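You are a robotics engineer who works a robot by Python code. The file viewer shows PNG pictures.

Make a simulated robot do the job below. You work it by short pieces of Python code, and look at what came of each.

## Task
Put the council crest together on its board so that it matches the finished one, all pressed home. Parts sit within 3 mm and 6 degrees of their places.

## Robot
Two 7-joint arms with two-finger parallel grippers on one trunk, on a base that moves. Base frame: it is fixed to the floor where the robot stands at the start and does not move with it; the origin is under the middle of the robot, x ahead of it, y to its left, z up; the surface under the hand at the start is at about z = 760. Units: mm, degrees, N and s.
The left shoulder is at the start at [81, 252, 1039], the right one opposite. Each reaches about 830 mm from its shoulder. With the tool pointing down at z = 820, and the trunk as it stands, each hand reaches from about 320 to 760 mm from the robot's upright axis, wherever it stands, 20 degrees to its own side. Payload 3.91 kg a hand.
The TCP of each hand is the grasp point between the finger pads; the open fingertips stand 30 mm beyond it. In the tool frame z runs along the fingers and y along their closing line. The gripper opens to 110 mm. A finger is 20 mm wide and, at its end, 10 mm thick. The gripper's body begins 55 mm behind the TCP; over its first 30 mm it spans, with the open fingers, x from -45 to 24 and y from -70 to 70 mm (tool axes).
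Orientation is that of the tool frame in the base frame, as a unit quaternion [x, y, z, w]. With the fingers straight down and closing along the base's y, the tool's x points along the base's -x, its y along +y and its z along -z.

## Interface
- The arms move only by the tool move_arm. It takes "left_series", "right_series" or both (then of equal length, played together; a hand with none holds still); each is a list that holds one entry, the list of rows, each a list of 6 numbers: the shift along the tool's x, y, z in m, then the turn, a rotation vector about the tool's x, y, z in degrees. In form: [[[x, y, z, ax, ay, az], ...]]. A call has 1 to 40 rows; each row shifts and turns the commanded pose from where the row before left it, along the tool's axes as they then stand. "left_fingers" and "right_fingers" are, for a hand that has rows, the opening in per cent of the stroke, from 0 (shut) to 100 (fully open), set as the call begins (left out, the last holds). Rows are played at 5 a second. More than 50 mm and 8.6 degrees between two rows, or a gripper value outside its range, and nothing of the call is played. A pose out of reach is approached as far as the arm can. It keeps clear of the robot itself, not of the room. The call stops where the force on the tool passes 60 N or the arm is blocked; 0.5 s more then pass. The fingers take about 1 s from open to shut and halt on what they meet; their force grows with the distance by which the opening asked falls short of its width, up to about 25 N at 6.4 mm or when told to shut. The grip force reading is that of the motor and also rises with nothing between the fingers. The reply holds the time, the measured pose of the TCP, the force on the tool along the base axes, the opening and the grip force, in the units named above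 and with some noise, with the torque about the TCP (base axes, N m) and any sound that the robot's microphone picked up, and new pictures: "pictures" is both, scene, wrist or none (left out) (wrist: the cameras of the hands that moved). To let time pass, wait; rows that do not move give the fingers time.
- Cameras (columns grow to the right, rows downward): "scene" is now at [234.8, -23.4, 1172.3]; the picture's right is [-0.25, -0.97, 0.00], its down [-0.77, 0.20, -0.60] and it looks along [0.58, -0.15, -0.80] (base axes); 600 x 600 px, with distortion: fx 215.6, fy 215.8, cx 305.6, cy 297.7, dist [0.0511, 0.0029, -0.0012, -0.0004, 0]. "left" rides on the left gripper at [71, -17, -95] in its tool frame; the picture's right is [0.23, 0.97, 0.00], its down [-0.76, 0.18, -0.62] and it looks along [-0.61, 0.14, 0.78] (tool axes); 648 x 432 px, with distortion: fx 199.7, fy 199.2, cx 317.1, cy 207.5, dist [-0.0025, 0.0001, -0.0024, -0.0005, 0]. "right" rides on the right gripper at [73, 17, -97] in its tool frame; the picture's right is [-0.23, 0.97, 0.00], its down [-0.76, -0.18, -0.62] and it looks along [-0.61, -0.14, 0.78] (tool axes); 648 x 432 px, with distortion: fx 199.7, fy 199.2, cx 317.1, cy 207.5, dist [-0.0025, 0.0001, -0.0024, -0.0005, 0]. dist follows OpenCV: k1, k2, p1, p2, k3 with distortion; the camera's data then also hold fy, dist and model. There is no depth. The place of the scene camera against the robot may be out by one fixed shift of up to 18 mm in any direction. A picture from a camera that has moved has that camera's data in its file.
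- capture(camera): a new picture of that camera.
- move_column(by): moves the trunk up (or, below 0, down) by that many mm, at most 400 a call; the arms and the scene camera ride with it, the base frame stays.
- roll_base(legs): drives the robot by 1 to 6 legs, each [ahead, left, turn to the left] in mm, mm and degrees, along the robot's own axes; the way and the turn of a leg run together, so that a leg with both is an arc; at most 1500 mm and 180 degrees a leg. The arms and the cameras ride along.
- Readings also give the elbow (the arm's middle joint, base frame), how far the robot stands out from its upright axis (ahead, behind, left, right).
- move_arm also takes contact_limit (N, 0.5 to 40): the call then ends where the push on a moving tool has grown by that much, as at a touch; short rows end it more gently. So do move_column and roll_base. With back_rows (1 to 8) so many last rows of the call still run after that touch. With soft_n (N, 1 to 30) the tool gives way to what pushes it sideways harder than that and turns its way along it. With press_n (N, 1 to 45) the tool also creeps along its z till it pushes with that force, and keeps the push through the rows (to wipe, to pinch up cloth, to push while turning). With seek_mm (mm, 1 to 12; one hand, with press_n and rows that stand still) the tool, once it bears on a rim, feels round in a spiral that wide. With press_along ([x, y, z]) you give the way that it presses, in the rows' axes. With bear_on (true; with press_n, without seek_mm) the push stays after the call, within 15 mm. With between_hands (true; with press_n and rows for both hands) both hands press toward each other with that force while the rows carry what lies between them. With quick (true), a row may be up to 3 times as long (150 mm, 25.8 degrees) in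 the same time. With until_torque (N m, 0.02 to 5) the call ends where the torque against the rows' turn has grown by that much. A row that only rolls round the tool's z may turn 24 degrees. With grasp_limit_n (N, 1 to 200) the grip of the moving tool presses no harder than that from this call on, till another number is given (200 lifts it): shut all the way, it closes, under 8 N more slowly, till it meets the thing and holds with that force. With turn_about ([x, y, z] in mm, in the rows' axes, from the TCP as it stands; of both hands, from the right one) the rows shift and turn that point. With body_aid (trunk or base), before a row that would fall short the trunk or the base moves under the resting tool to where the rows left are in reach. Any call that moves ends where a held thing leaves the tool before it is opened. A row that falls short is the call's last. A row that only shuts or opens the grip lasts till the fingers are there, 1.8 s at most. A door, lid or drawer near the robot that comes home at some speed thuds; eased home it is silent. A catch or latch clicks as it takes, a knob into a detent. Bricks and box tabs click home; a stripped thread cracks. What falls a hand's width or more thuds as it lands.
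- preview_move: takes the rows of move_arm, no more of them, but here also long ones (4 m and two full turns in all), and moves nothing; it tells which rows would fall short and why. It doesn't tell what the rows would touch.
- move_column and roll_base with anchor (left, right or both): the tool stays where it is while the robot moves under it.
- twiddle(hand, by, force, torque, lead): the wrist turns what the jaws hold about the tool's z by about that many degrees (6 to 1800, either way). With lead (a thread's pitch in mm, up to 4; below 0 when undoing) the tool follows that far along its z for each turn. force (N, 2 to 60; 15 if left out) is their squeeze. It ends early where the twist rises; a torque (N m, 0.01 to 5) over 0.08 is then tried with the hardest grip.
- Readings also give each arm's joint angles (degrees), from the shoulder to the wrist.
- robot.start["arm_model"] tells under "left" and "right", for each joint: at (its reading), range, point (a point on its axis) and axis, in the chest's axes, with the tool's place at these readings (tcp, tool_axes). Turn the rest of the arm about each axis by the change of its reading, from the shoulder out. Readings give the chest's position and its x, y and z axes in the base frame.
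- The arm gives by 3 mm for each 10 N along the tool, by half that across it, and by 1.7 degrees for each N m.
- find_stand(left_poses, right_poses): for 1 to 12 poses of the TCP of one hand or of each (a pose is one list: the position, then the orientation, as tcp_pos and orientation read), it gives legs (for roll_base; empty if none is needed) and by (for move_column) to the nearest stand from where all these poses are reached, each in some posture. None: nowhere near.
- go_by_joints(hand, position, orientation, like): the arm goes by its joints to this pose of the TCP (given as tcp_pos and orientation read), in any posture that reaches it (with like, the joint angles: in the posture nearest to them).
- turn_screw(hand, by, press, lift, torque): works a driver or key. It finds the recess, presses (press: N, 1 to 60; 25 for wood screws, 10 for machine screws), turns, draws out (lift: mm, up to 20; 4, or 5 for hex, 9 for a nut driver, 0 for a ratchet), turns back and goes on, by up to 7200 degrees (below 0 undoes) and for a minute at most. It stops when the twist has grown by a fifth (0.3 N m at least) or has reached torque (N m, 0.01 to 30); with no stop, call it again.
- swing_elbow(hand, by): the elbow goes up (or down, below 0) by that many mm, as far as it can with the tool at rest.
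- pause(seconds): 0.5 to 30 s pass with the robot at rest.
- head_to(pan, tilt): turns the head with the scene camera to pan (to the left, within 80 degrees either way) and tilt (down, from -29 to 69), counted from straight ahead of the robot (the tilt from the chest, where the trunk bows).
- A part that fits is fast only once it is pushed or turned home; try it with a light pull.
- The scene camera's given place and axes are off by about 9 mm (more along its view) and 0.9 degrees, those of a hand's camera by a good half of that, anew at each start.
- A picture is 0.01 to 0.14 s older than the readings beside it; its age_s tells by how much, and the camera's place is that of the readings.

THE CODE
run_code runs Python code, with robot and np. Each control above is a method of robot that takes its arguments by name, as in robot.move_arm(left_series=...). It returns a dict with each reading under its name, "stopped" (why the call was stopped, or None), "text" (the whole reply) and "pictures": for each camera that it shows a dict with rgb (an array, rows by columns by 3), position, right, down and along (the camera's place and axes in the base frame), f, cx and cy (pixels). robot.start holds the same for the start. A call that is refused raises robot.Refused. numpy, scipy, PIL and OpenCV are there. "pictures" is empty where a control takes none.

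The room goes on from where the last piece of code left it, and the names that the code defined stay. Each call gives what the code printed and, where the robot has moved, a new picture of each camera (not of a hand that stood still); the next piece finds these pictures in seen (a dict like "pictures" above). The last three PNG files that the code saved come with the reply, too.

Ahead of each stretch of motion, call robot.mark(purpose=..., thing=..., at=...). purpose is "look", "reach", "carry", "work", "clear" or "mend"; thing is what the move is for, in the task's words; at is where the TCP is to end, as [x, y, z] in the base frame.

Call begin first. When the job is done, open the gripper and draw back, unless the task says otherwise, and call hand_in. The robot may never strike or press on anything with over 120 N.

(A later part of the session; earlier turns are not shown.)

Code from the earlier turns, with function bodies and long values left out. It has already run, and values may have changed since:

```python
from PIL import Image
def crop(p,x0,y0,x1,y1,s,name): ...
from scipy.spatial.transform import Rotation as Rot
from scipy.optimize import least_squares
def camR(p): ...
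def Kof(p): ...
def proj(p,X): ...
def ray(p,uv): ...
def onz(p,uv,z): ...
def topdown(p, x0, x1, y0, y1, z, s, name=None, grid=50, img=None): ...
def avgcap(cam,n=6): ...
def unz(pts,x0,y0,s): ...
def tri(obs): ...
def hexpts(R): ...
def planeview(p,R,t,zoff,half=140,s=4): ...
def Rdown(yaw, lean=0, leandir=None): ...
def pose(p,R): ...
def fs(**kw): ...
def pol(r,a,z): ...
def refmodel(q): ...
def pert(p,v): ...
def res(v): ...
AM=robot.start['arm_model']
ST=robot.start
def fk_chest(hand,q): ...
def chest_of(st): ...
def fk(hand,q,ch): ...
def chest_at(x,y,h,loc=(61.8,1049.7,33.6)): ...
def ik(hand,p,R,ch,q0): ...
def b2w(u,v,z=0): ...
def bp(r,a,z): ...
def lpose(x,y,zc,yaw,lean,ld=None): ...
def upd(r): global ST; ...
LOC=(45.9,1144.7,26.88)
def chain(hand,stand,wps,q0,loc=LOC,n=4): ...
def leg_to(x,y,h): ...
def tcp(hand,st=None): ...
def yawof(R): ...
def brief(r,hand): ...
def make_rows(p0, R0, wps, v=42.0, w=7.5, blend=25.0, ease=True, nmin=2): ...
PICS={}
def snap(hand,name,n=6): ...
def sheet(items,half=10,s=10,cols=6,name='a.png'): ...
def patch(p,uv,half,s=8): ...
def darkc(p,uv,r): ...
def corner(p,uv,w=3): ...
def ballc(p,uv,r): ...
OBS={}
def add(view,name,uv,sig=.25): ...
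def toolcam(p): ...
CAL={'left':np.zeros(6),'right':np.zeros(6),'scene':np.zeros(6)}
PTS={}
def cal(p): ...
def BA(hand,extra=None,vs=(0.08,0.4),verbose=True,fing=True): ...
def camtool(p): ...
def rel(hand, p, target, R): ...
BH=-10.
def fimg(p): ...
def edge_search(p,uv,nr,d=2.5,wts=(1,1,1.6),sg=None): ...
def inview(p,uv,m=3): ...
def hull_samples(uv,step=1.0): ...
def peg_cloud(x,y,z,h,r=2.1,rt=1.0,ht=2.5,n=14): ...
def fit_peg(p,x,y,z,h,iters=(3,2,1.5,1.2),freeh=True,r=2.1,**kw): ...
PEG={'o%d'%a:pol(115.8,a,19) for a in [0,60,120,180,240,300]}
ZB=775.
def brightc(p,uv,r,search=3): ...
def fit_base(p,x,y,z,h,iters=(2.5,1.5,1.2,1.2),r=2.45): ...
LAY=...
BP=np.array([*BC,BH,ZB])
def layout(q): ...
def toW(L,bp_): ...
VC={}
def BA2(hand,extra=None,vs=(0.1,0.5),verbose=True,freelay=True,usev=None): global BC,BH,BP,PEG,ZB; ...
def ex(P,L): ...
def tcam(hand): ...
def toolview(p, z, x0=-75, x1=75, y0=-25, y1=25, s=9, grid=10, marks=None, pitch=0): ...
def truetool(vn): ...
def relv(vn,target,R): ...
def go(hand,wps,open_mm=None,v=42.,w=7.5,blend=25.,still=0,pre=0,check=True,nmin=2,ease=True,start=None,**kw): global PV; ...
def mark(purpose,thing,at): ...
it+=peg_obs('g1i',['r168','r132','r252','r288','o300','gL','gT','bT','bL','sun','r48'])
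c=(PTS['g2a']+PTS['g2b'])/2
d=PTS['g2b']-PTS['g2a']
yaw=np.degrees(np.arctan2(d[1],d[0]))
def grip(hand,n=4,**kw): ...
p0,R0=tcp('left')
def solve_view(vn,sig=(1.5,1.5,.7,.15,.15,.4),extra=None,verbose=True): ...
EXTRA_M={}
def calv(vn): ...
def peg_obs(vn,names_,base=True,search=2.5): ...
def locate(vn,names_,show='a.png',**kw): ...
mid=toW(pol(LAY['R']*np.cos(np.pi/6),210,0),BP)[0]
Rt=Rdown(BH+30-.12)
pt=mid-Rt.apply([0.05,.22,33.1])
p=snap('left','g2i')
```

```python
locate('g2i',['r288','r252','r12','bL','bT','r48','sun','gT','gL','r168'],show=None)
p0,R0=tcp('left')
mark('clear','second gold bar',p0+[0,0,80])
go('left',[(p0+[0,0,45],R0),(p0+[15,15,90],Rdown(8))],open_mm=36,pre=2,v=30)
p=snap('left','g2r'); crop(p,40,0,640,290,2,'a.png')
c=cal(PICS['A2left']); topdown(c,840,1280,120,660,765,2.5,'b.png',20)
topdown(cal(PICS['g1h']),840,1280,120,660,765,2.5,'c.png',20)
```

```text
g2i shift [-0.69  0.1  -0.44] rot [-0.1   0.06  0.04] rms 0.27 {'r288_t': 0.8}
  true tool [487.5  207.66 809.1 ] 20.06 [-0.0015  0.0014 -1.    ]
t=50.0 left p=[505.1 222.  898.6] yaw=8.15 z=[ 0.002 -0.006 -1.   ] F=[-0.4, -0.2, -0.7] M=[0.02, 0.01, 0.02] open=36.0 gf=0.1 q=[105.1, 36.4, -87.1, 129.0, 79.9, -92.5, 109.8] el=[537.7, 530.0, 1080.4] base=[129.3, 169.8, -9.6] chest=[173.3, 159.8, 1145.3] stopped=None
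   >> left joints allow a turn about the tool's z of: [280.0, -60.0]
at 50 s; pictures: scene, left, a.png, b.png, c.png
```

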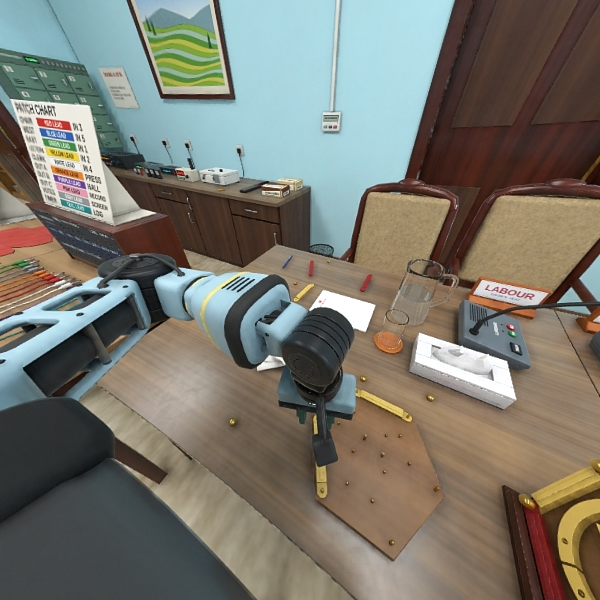

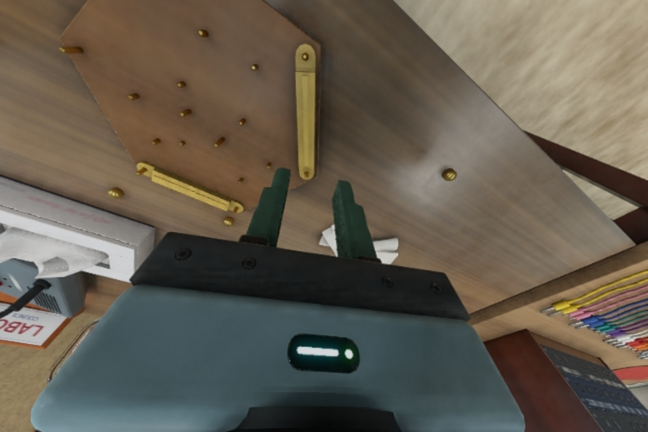

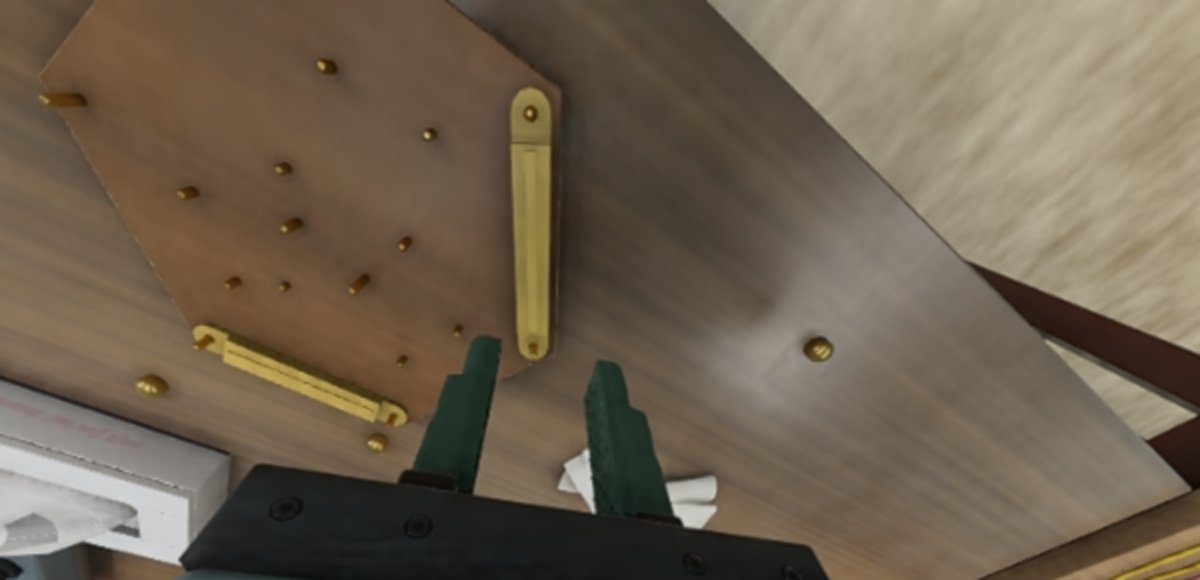

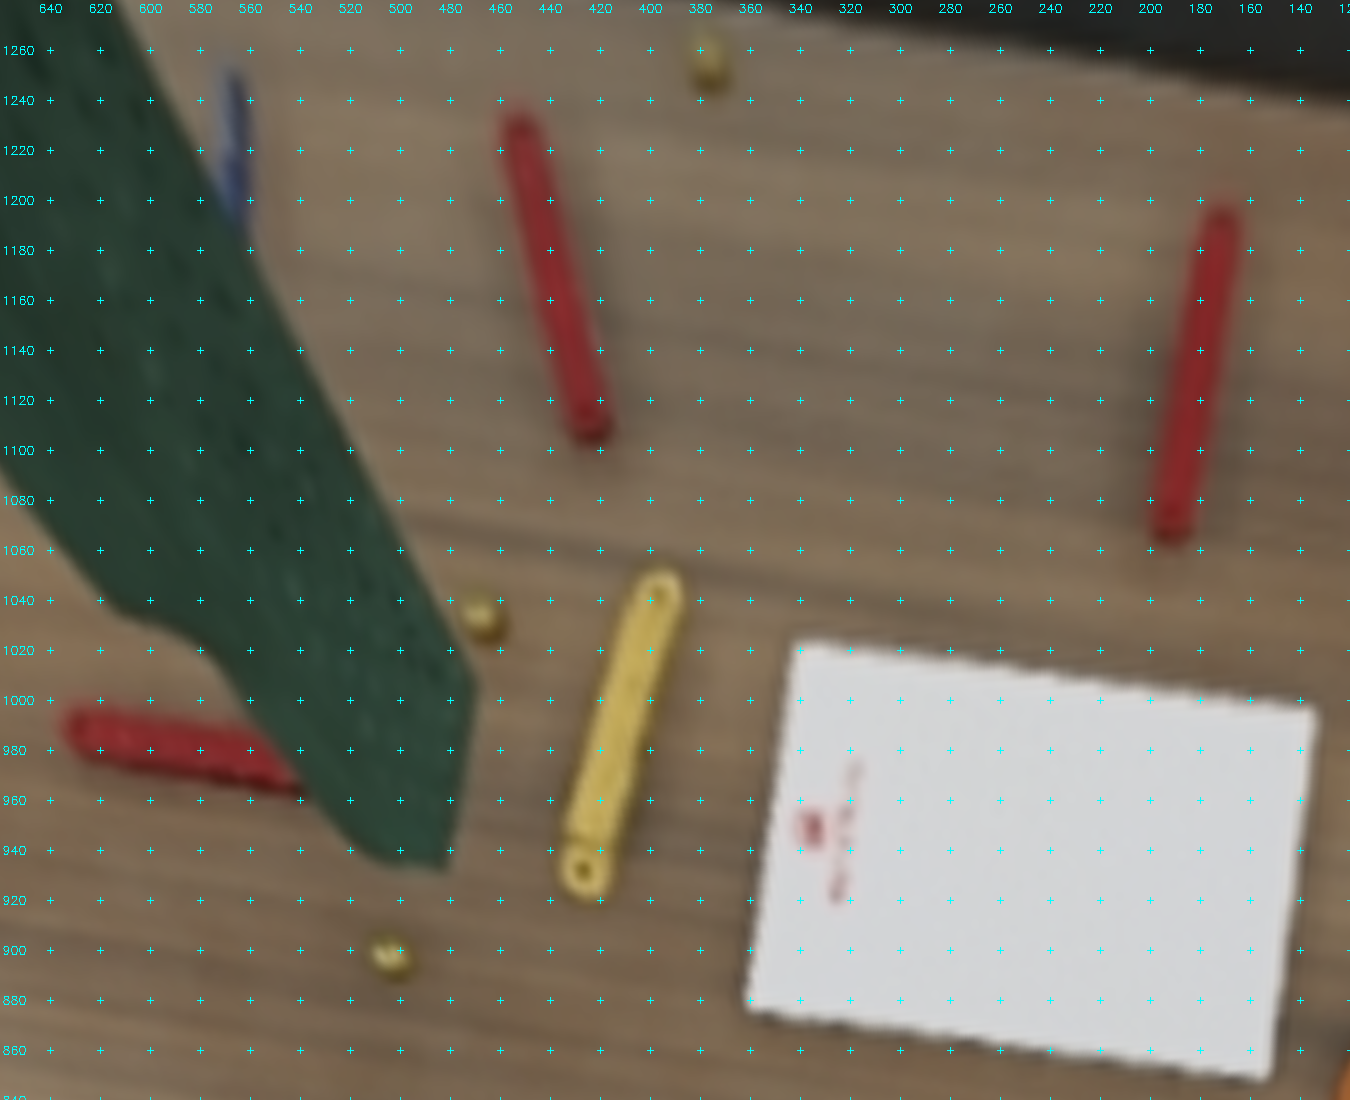

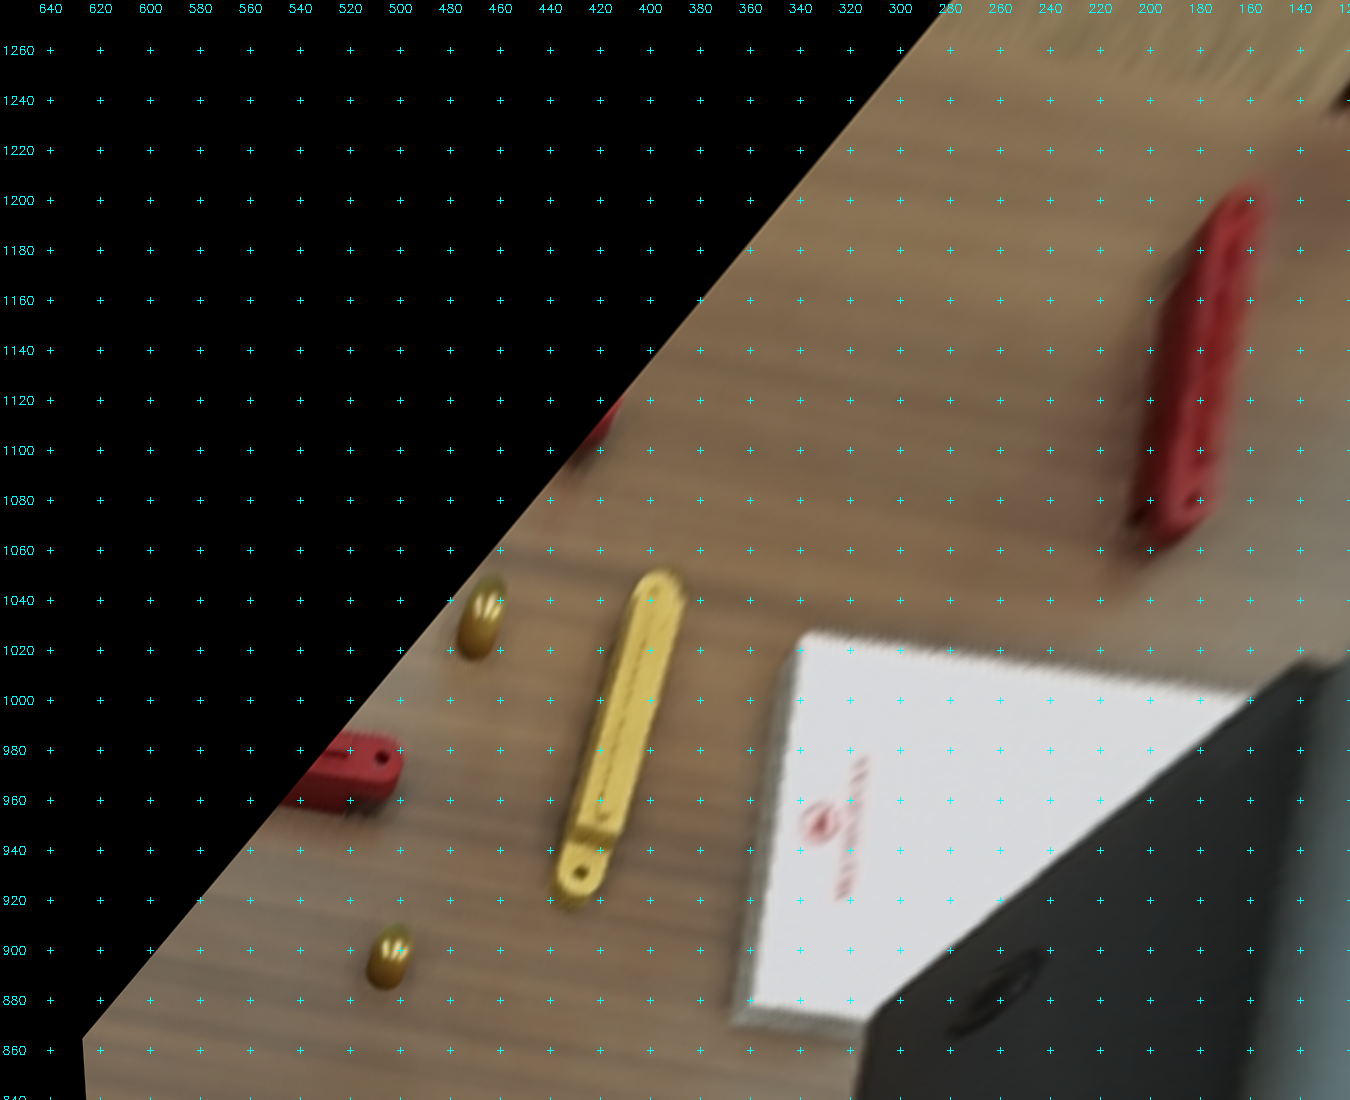

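```python
def bp(r,a,z): return b2w(r*np.cos(np.radians(a)),r*np.sin(np.radians(a)),z)
def ikm(hand,p,R,ch,q0):
    rg=np.array(AM[hand]['range']); Rm=R.as_matrix()
    def f(q):
        pp,RR,_=fk(hand,q,ch); m=np.minimum(q-rg[:,0],rg[:,1]-q)
        return np.r_[pp-p,Rot.from_matrix(RR@Rm.T).as_rotvec()*300,(q-q0)*0.002,np.maximum(0,20-m)*.03]
    s=least_squares(f,np.clip(q0,rg[:,0]+.1,rg[:,1]-.1),bounds=(rg[:,0],rg[:,1]),max_nfev=40)
    m=np.minimum(s.x-rg[:,0],rg[:,1]-s.x); return s.x,np.linalg.norm(s.fun[:6]),m.min(),int(m.argmin())+1
def tipp(P,yaw,lean): return np.array(P,float)-Rdown(yaw,lean).as_matrix()[:,2]*28
T=[('g3',(988,411,764),-15,0),('lr',bp(100.5,330,782),-39.7,0),('r3',(977,566,764),-98.5,0),('ul0',bp(100.5,150,782),-39.7,0),('ul0hi',bp(100.5,150,860),-39.7,0),('ur0',bp(100.5,30,782),20.3,0),('bot0',bp(100.5,270,782),-99.7,0),
 ('r1',(1166,438,764),12.5,15),('r2',(1128,182,764),-9.7,15),('bot',bp(100.5,270,782),-99.7,15),('ur',bp(100.5,30,782),20.3,15),('ul',bp(100.5,150,782),-39.7,15),('fb',(1252,377,764),-5,35),('b1033',(1033,467,764),-15,0),('b899',(899,503,764),-40,0)]
for stand in [(300,375,-60),(310,420,-60),(305,390,-45),(320,460,-50),(300,340,-45)]:
    ch=chest_at(*stand,LOC); out=[]
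    for nm,P,yaw,ln in T:
        q0=np.array([105,50,-100,100,80,-70,np.clip(yaw-stand[2]+40,-150,150)]); q,e,m,j=ikm('left',tipp(P,yaw,ln),Rdown(yaw,ln),ch,q0)
        out.append(f'{nm}:{e:.0f}/{m:.0f}j{j}')
    print(stand,round(stand[0]*.985-stand[1]*.169),' '.join(out))
```

```text
(300, 375, -60) 232 g3:0/43j3 lr:0/31j6 r3:0/31j2 ul0:0/7j4 ul0hi:0/2j4 ur0:0/14j7 bot0:0/23j4 r1:0/45j3 r2:0/49j3 bot:0/13j4 ur:0/6j7 ul:0/1j4 fb:0/45j4 b1033:0/40j3 b899:0/27j4
(310, 420, -60) 234 g3:0/44j3 lr:0/26j2 r3:0/34j2 ul0:0/15j4 ul0hi:0/10j4 ur0:0/17j7 bot0:0/27j6 r1:0/45j3 r2:0/43j4 bot:0/21j4 ur:0/11j7 ul:0/9j4 fb:0/43j3 b1033:0/43j3 b899:0/24j4
(305, 390, -45) 235 g3:0/47j3 lr:0/13j2 r3:0/44j3 ul0:0/22j4 ul0hi:0/17j4 ur0:0/22j7 bot0:0/18j2 r1:0/44j4 r2:13/9j4 bot:0/21j2 ur:0/13j2 ul:0/15j4 fb:1/9j4 b1033:0/48j3 b899:0/31j4
(320, 460, -50) 237 g3:0/47j3 lr:0/8j2 r3:0/42j4 ul0:0/29j6 ul0hi:0/27j4 ur0:0/16j2 bot0:0/14j2 r1:0/48j3 r2:18/9j4 bot:0/19j2 ur:0/7j2 ul:0/25j4 fb:0/29j4 b1033:0/47j3 b899:0/27j4
(300, 340, -45) 238 g3:0/46j3 lr:0/19j2 r3:0/43j3 ul0:0/13j4 ul0hi:0/8j4 ur0:0/18j7 bot0:0/21j6 r1:0/45j4 r2:0/23j4 bot:0/16j4 ur:0/12j7 ul:0/6j4 fb:0/20j4 b1033:0/47j3 b899:0/32j4
at 50 s; pictures: none, as the robot has not moved
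```

```python
mark('reach','third gold bar',[988,411,792])
r=upd(robot.roll_base(legs=[leg_to(305,405,-57)])); brief(r,'left'); print(r['right_tcp_pos'])
```

```text
t=53.4 left p=[598.9 163.3 899.6] yaw=-39.01 z=[-0.002 -0.006 -1.   ] F=[0.3, -1.0, -0.9] M=[0.02, -0.04, 0.01] open=36.0 gf=0.0 q=[105.1, 36.3, -87.1, 129.0, 79.8, -92.6, 109.9] el=[848.3, 351.7, 1076.5] base=[304.7, 403.7, -56.8] chest=[328.3, 364.1, 1144.6] stopped=None
[281.3, -131.0, 1181.2]
at 53 s; pictures: scene, right, left
```

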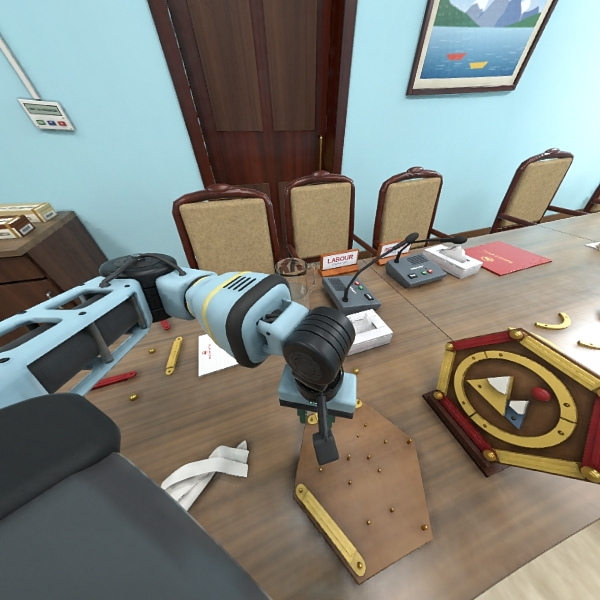

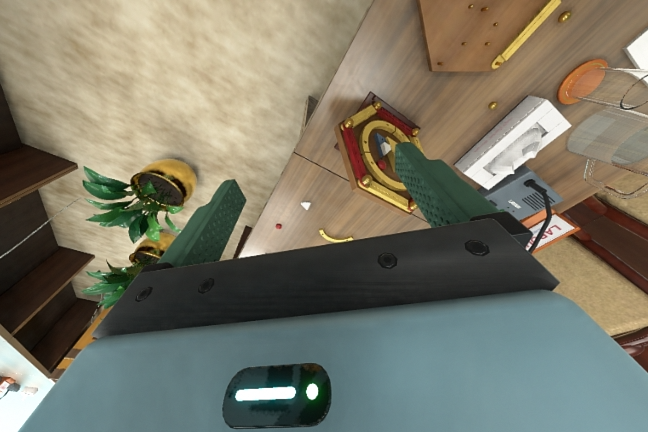

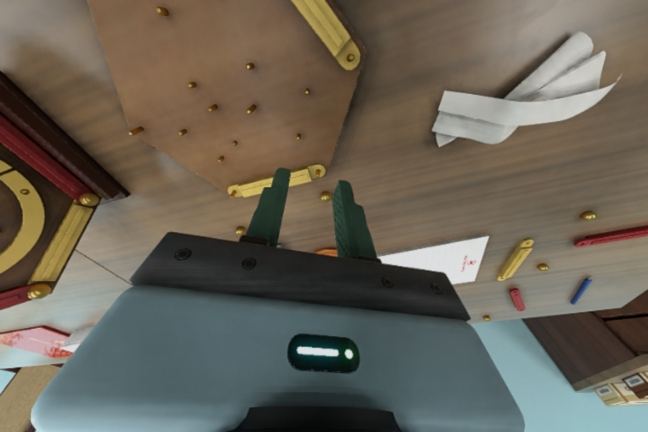

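```python
A3={c:avgcap(c,10) for c in ['scene','left','right']}
for c in A3: A3[c]['hand']=c; PICS['A3'+c]=A3[c]
crop(A3['scene'],445,335,600,465,9,'c.png')
go('left',[([815,258,890],Rdown(-28)),([988,411,865],Rdown(-15)),([988,411,818],Rdown(-15))],blend=50)
p=snap('left','g3h'); print(camtool(p)[0],yawof(camtool(p)[1])); topdown(cal(p),900,1080,340,500,763.7,6,'b.png',20)
```

```text
t=57.0 left p=[989.  411.3 818.2] yaw=-15.29 z=[ 0.002 -0.002 -1.   ] F=[0.4, -0.1, -0.2] M=[0.01, 0.02, 0.01] open=36.0 gf=0.1 q=[88.6, 91.3, -84.9, 98.4, 87.0, -66.9, 49.2] el=[839.8, 653.4, 1125.5] base=[305.0, 403.8, -56.8] chest=[328.7, 365.5, 1144.4] stopped=None
   >> left joints allow a turn about the tool's z of: [220.0, -120.0]
[987.62791796 412.05290818 818.62976005] -15.21628007686617
at 57 s; pictures: scene, left, c.png, b.png
```

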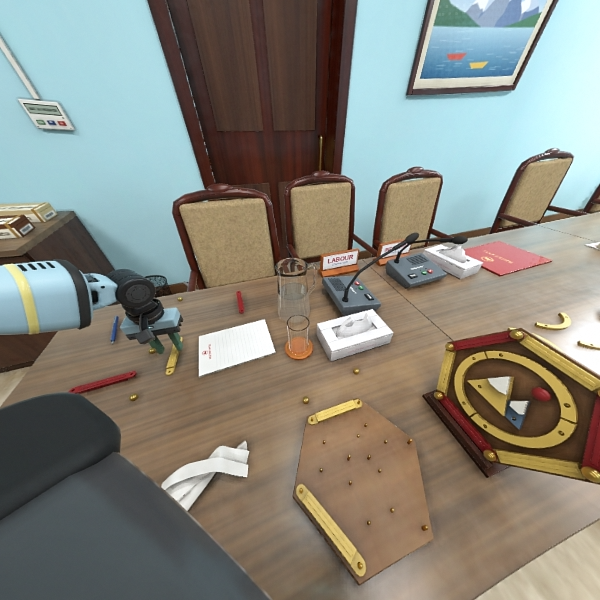

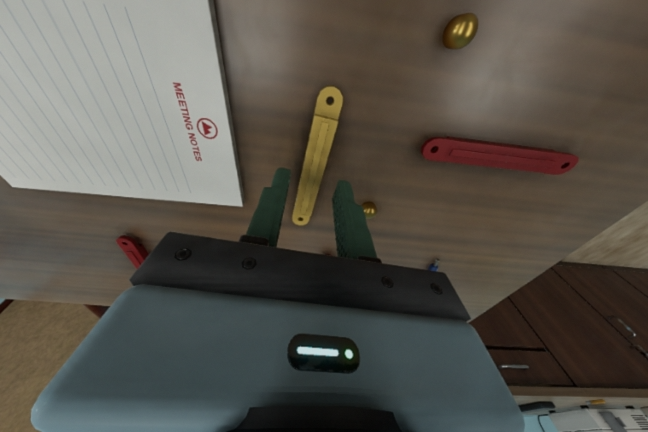

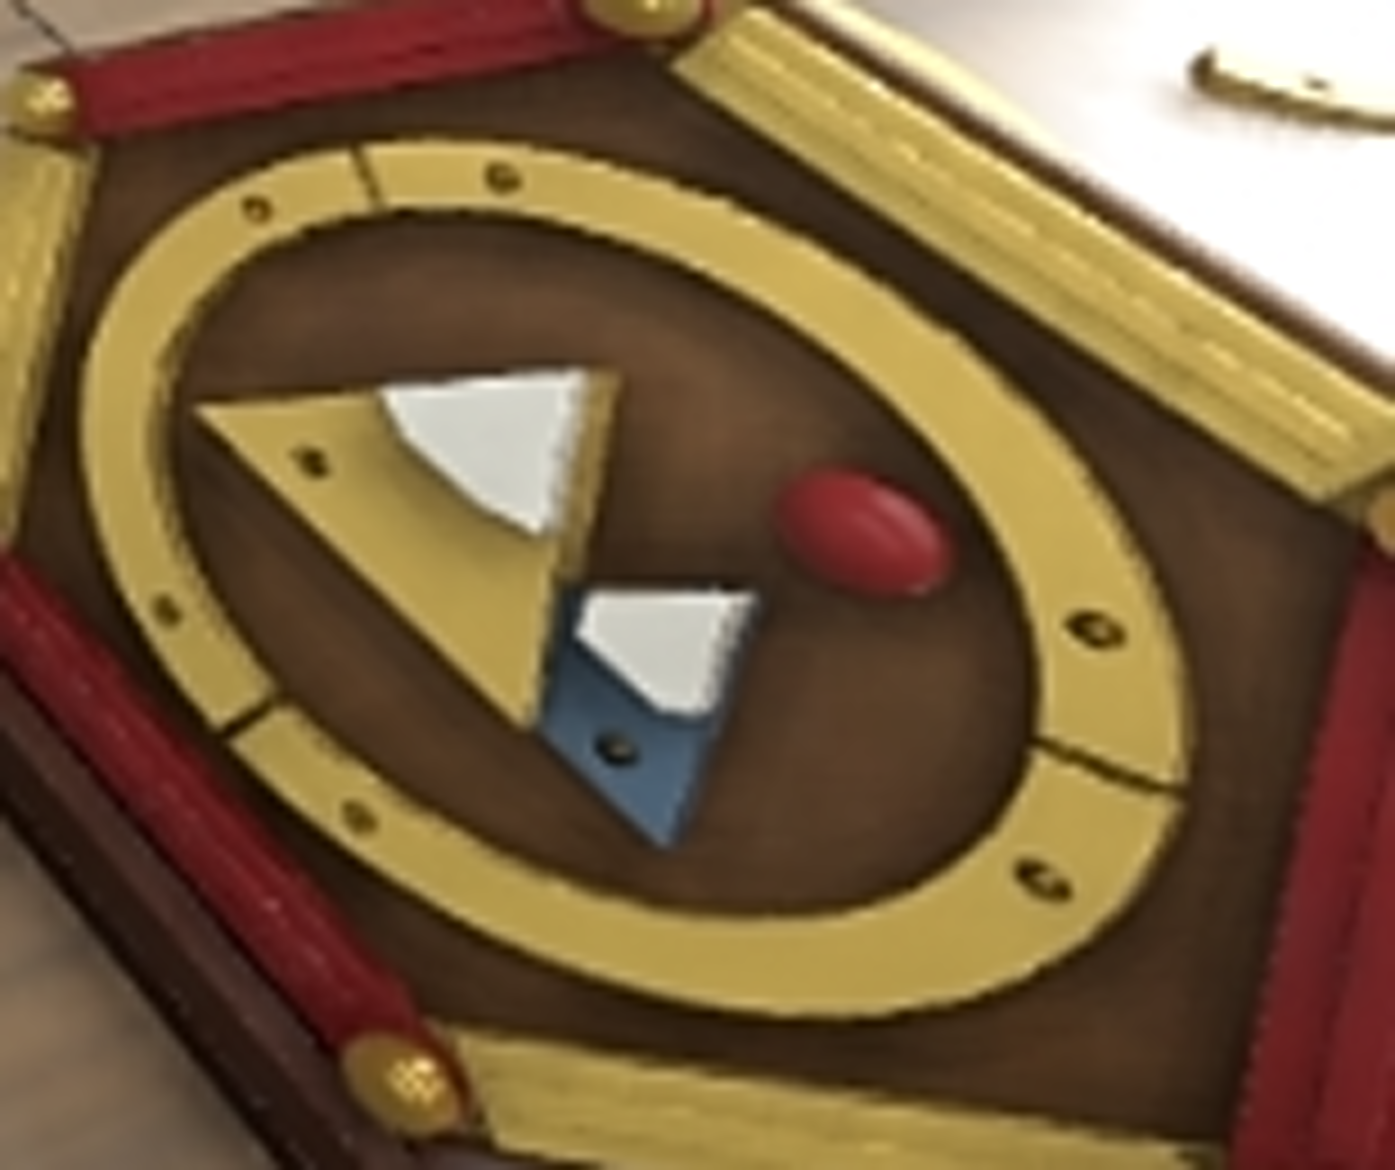

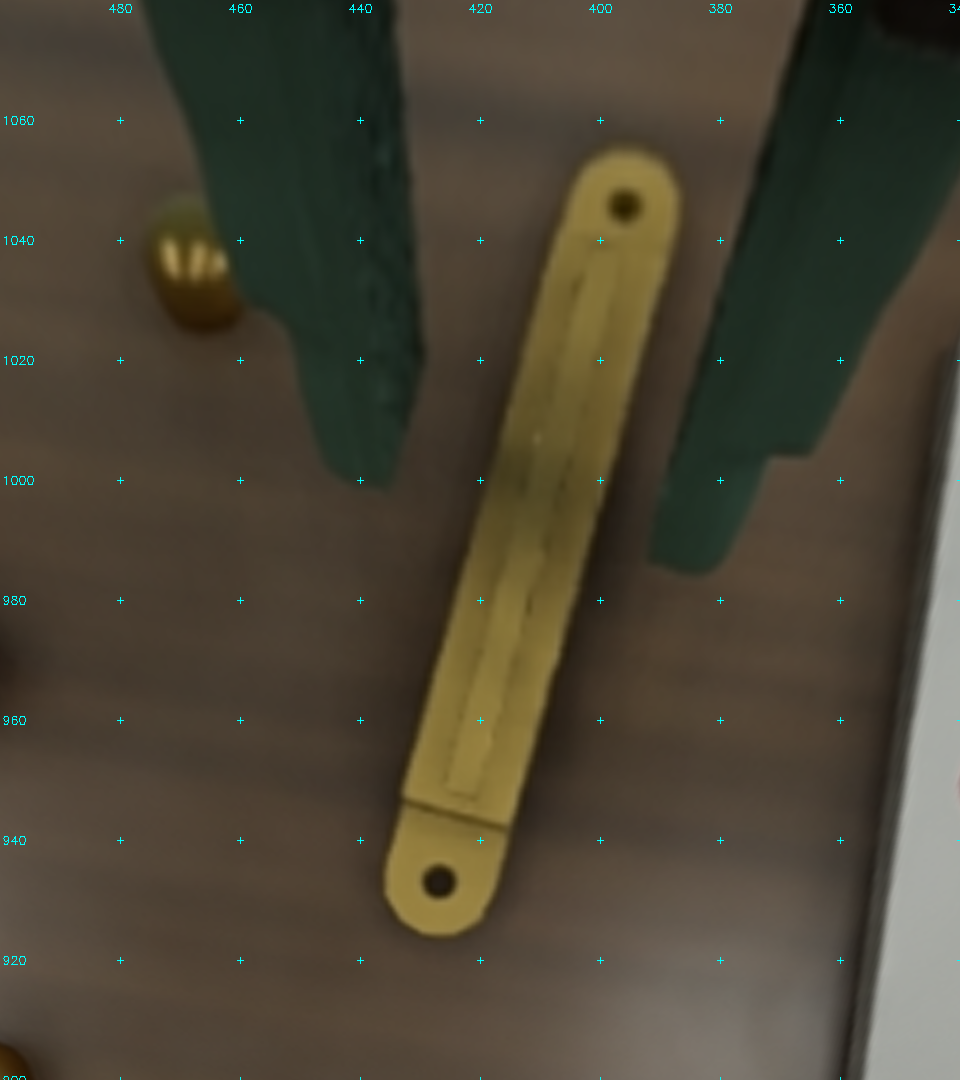

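```python
def holes2(vn,Xa,Xb,L=116.,z=763.7,rr=2.9):
    p=PICS[vn]; c=calv(vn); uv=[]
    for X in (Xa,Xb):
        X=np.array([X[0],X[1],z]); d=(X-c['position'])@c['along']; uv.append(darkc(p,proj(c,X)[0],rr*200/d*.95))
    P=onz(c,uv,z); k=L/np.linalg.norm(P[0]-P[1]); P=c['position']+(P-c['position'])*k
    d=P[1]-P[0]; print('holes',P.round(2).tolist(),'centre',P.mean(0).round(2),'dir',np.degrees(np.arctan2(d[1],d[0])).round(2))
    return P.mean(0),np.degrees(np.arctan2(d[1],d[0])),uv
c,yaw,uv=holes2('g3h',(933,427),(1046,396))
p=PICS['g3h']; print(onz(cal(p),[(434,150),(565,166)],768.2))
go('left',[relv('g3h',c+[0,0,28.3],Rdown(yaw))],v=10)
grip('left')
p=snap('left','g3c'); print(camtool(p)[0])
mid=toW(pol(LAY['R']*np.cos(np.pi/6),330,0),BP)[0]; Rt=Rdown(BH-30); pt=mid+[0,0,33]; print(pt)
mark('carry','third gold bar',pt)
p0,R0=tcp('left')
go('left',[(p0+[0,0,85],Rdown(yaw)),([790,235,880],Rdown(-25)),(pt+[0,0,62],Rt),(pt+[0,0,27],Rt)],blend=45)
p=snap('left','g3p',10); print(camtool(p)[0],yawof(camtool(p)[1])); crop(p,40,0,640,290,2,'a.png')
Image.fromarray(np.vstack([toolview(PICS[n],28.3,y0=-18,y1=18) for n in ['g3c','g3p']])).save('b.png')
```

```text
holes [[932.79, 426.71, 764.66], [1044.65, 395.98, 764.66]] centre [988.72 411.34 764.66] dir -15.36
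[[970.88447367 510.94679868 768.2       ]
 [989.48664064 628.49720481 768.2       ]]
t=58.3 left p=[990.  410.3 792. ] yaw=-15.29 z=[-0.    -0.002 -1.   ] F=[0.2, 0.4, -0.2] M=[-0.01, 0.03, -0.01] open=36.0 gf=0.0 q=[86.3, 89.3, -86.2, 96.1, 86.5, -63.2, 49.1] el=[841.2, 645.2, 1122.0] base=[305.0, 403.8, -56.8] chest=[328.8, 365.4, 1144.4] stopped=None
   >> left joints allow a turn about the tool's z of: [220.0, -120.0]
t=59.7 left p=[989.9 410.6 792.1] yaw=-15.17 z=[-0.004  0.003 -1.   ] F=[0.7, 0.8, 0.2] M=[0.01, 0.01, -0.01] open=16.8 gf=25.3 q=[86.3, 89.2, -86.2, 95.9, 86.8, -63.6, 48.9] el=[842.9, 645.6, 1117.5] base=[305.0, 403.8, -56.8] chest=[328.8, 365.4, 1144.4] stopped=None
   >> left joints allow a turn about the tool's z of: [220.0, -120.0]
[988.51788187 412.65024431 791.45774488]
[457.47352039  36.0401388  809.68431284]
t=64.4 left p=[457.7  35.  834.2] yaw=-39.77 z=[ 0.001 -0.003 -1.   ] F=[-0.2, 0.4, -0.2] M=[0.01, 0.01, 0.03] open=16.8 gf=24.5 q=[96.2, 2.4, -87.7, 96.0, 69.3, -93.4, 109.5] el=[708.0, 217.6, 1016.2] base=[305.0, 403.8, -56.8] chest=[328.9, 364.1, 1144.3] stopped=None
   >> left joints allow a turn about the tool's z of: [280.0, -70.0]
[457.0847193   37.19319908 835.83411779] -39.74973149152539
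at 64 s; pictures: scene, left, a.png, b.png
```

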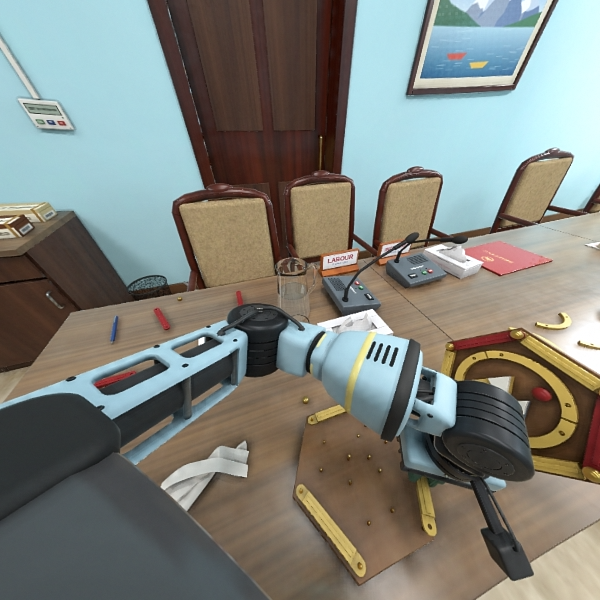

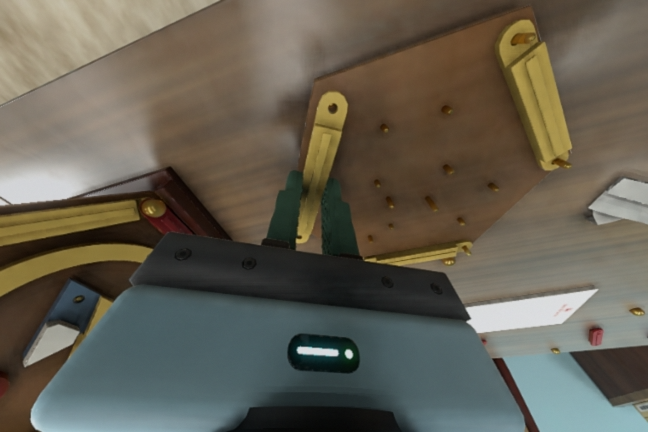

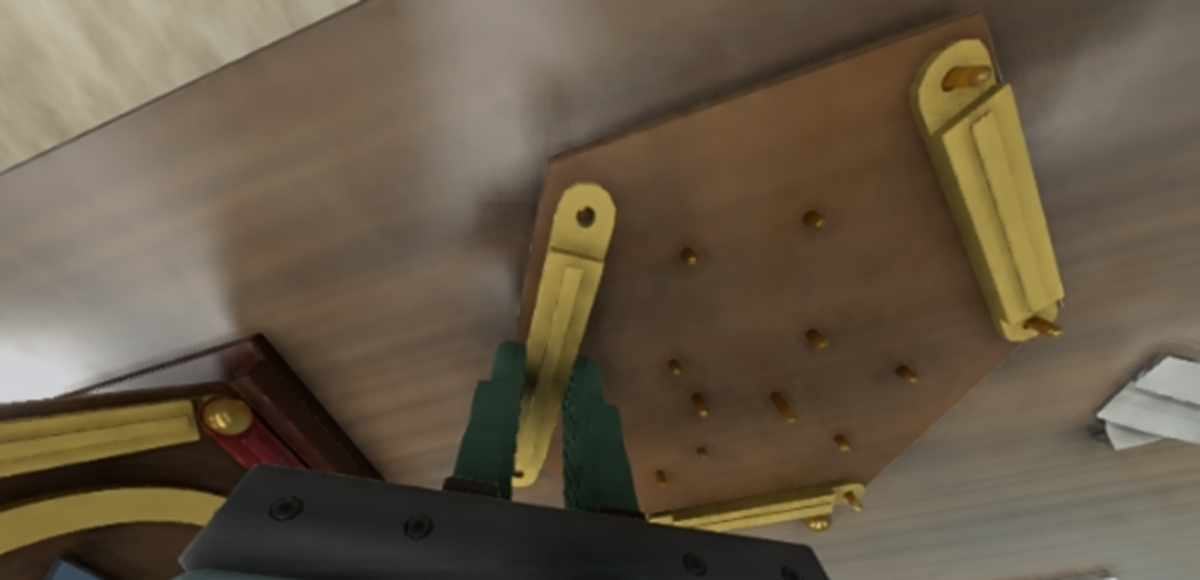

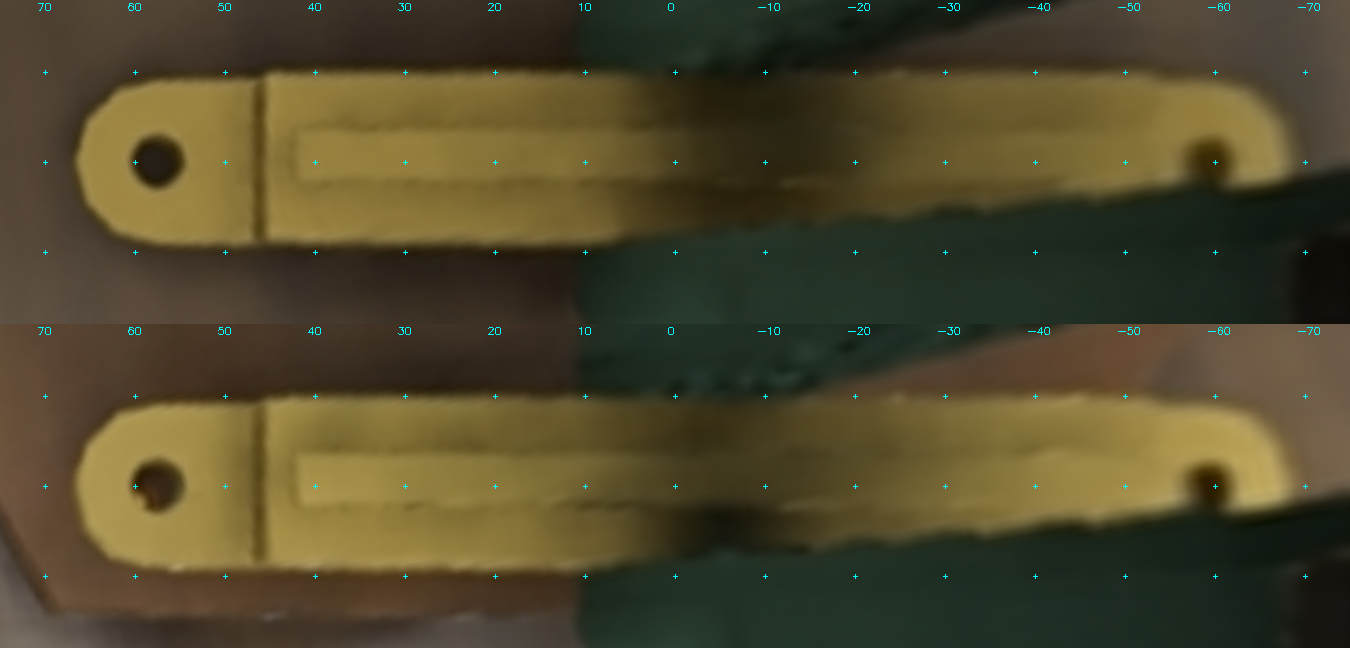

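```python
locate('g3p',['r288','r252','bL','bT','r48','sun','gT','gL','r132','r168'],show='a.png')
Rt=Rdown(BH-30); pt=mid-Rt.apply([-0.2,-.05,32]); print(pt)
assert np.linalg.norm(VC['g3p'][3:])<3
r=go('left',[relv('g3p',pt+[0,0,22],Rt),relv('g3p',pt+[0,0,-7],Rt)],v=4.5,blend=2,contact_limit=13,still=2)
p=snap('left','g3i'); print(camtool(p)[0]); Image.fromarray(np.vstack([toolview(PICS[n],27.3,y0=-18,y1=18) for n in ['g3p','g3i']])).save('b.png')
```

```text
g3p shift [-0.09 -0.24 -0.19] rot [-0.05  0.02  0.1 ] rms 0.45 {'sun_t': 2.1, 'gT_t': 0.9, 'r132_t': 1.2}
  true tool [457.04  36.99 835.66] -39.65 [ 0.0017 -0.0042 -1.    ]
[457.35156638  36.20635318 808.68431284]
t=67.0 left p=[458.1  35.3 809.2] yaw=-39.73 z=[ 0.001 -0.003 -1.   ] F=[0.0, -0.2, 1.5] M=[0.0, 0.02, 0.02] open=16.8 gf=25.2 q=[94.5, 2.3, -90.2, 93.9, 67.4, -90.3, 108.5] el=[705.4, 220.8, 1007.9] base=[305.0, 403.8, -56.8] chest=[328.9, 364.4, 1144.7] stopped=stopped in row 10 (left hand): the force on the tool changed by as much as was asked; the commanded pose now lies on the row's line, as far along as the tool got
   >> left joints allow a turn about the tool's z of: [280.0, -80.0]
   >> stopped in row 10 (left hand): the force on the tool changed by as much as was asked; the commanded pose now lies on the row's line, as far along as the tool got
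[457.27952184  35.08379486 808.56518463]
at 67 s; pictures: scene, left, a.png, b.png
```

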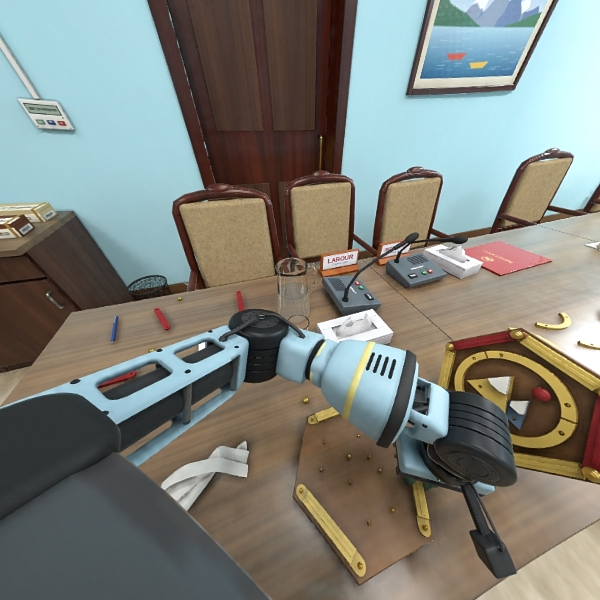

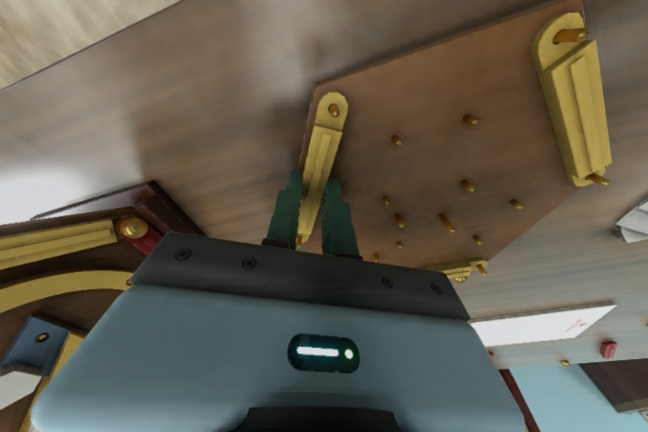

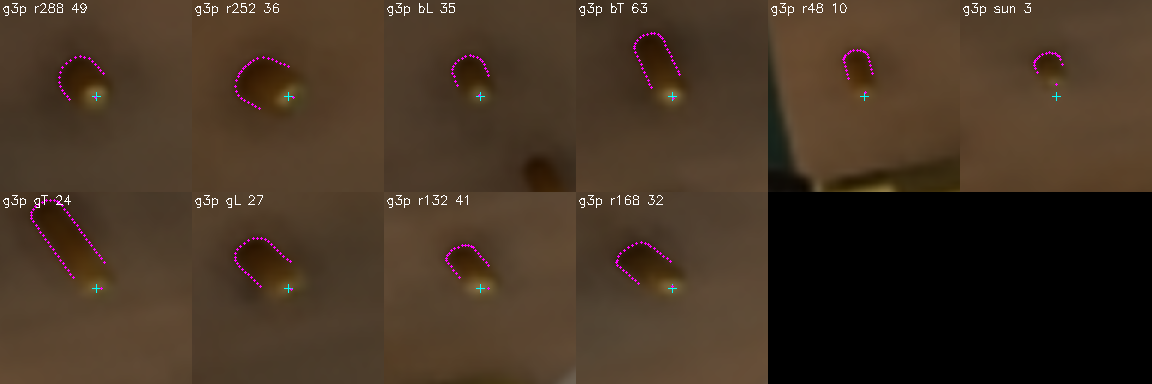

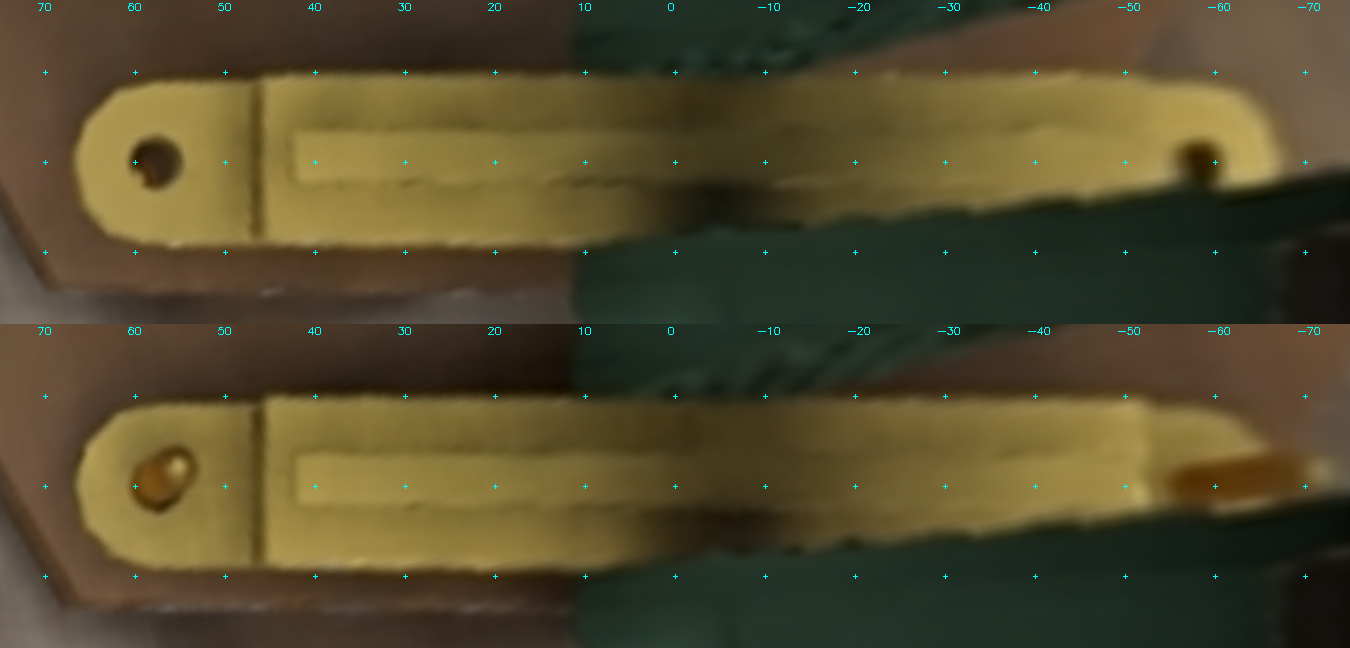

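```python
ch=chest_of(ST)
for nm,P,yaw in [('r1',(1166,438,764),12.5),('r2',(1128,182,764),-9.7),('fb',(1252,377,764),-5)]:
    print(nm,[(ln,)+tuple(np.round(ikm('left',tipp(P,yaw,ln),Rdown(yaw,ln),ch,np.array([100,60,-100,60,80,-60,40.]))[1:3]).tolist()) for ln in [0,4,8,12,16,24,28,32,36]])
c3,y3,_=holes2('g3h',(971,511),(989.5,628.5),z=768.2)
p0,R0=tcp('left')
mark('clear','third gold bar',p0+[0,0,60])
go('left',[(p0+[0,0,60],R0)],open_mm=36,pre=2,v=30)
p=snap('left','g3r'); crop(p,40,0,640,290,2,'a.png')
mark('reach','first red bar',c3+[0,0,23])
go('left',[([620,130,885],Rdown(-50)),([850,290,885],Rdown(-72)),([c3[0],c3[1],870],Rdown(y3-180)),([c3[0],c3[1],818],Rdown(y3-180))],blend=45)
p=snap('left','r3h'); print(camtool(p)[0],yawof(camtool(p)[1])); topdown(cal(p),900,1060,480,660,768.5,6,'b.png',20)
```

```text
r1 [(0, 0.0, 24.0), (4, 0.0, 37.0), (8, 0.0, 46.0), (12, 0.0, 50.0), (16, 0.0, 48.0), (24, 0.0, 46.0), (28, 0.0, 47.0), (32, 0.0, 47.0), (36, 0.0, 47.0)]
r2 [(0, 25.0, 9.0), (4, 13.0, 9.0), (8, 2.0, 9.0), (12, 0.0, 30.0), (16, 0.0, 40.0), (24, 0.0, 48.0), (28, 0.0, 48.0), (32, 0.0, 49.0), (36, 0.0, 50.0)]
fb [(0, 72.0, 9.0), (4, 60.0, 9.0), (8, 48.0, 9.0), (12, 36.0, 9.0), (16, 25.0, 9.0), (24, 3.0, 9.0), (28, 0.0, 27.0), (32, 0.0, 36.0), (36, 0.0, 42.0)]
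holes [[968.77, 508.92, 771.36], [986.78, 623.52, 771.36]] centre [977.77 566.22 771.36] dir 81.07
t=68.8 left p=[457.5  33.9 869.7] yaw=-39.73 z=[ 0.003  0.003 -1.   ] F=[0.5, -0.2, 0.4] M=[-0.01, 0.0, -0.02] open=35.6 gf=0.2 q=[98.7, 2.0, -85.0, 97.0, 72.4, -96.6, 110.3] el=[710.8, 215.3, 1032.7] base=[305.0, 403.8, -56.8] chest=[328.9, 364.3, 1144.8] stopped=None
   >> left joints allow a turn about the tool's z of: [280.0, -70.0]
t=73.7 left p=[975.  566.9 816.3] yaw=-98.60 z=[-0.006 -0.002 -1.   ] F=[-1.3, 0.6, -0.7] M=[-0.01, -0.02, -0.02] open=35.6 gf=0.1 q=[91.5, 110.5, -97.6, 101.1, 93.7, -57.6, -53.1] el=[776.7, 732.5, 1171.5] base=[305.0, 403.8, -56.8] chest=[328.2, 364.1, 1144.2] stopped=None
   >> left joints allow a turn about the tool's z of: [120.0, -220.0]
[975.34080736 569.06611897 815.528907  ] -98.67758112255407
at 74 s; pictures: scene, left, a.png, b.png
```

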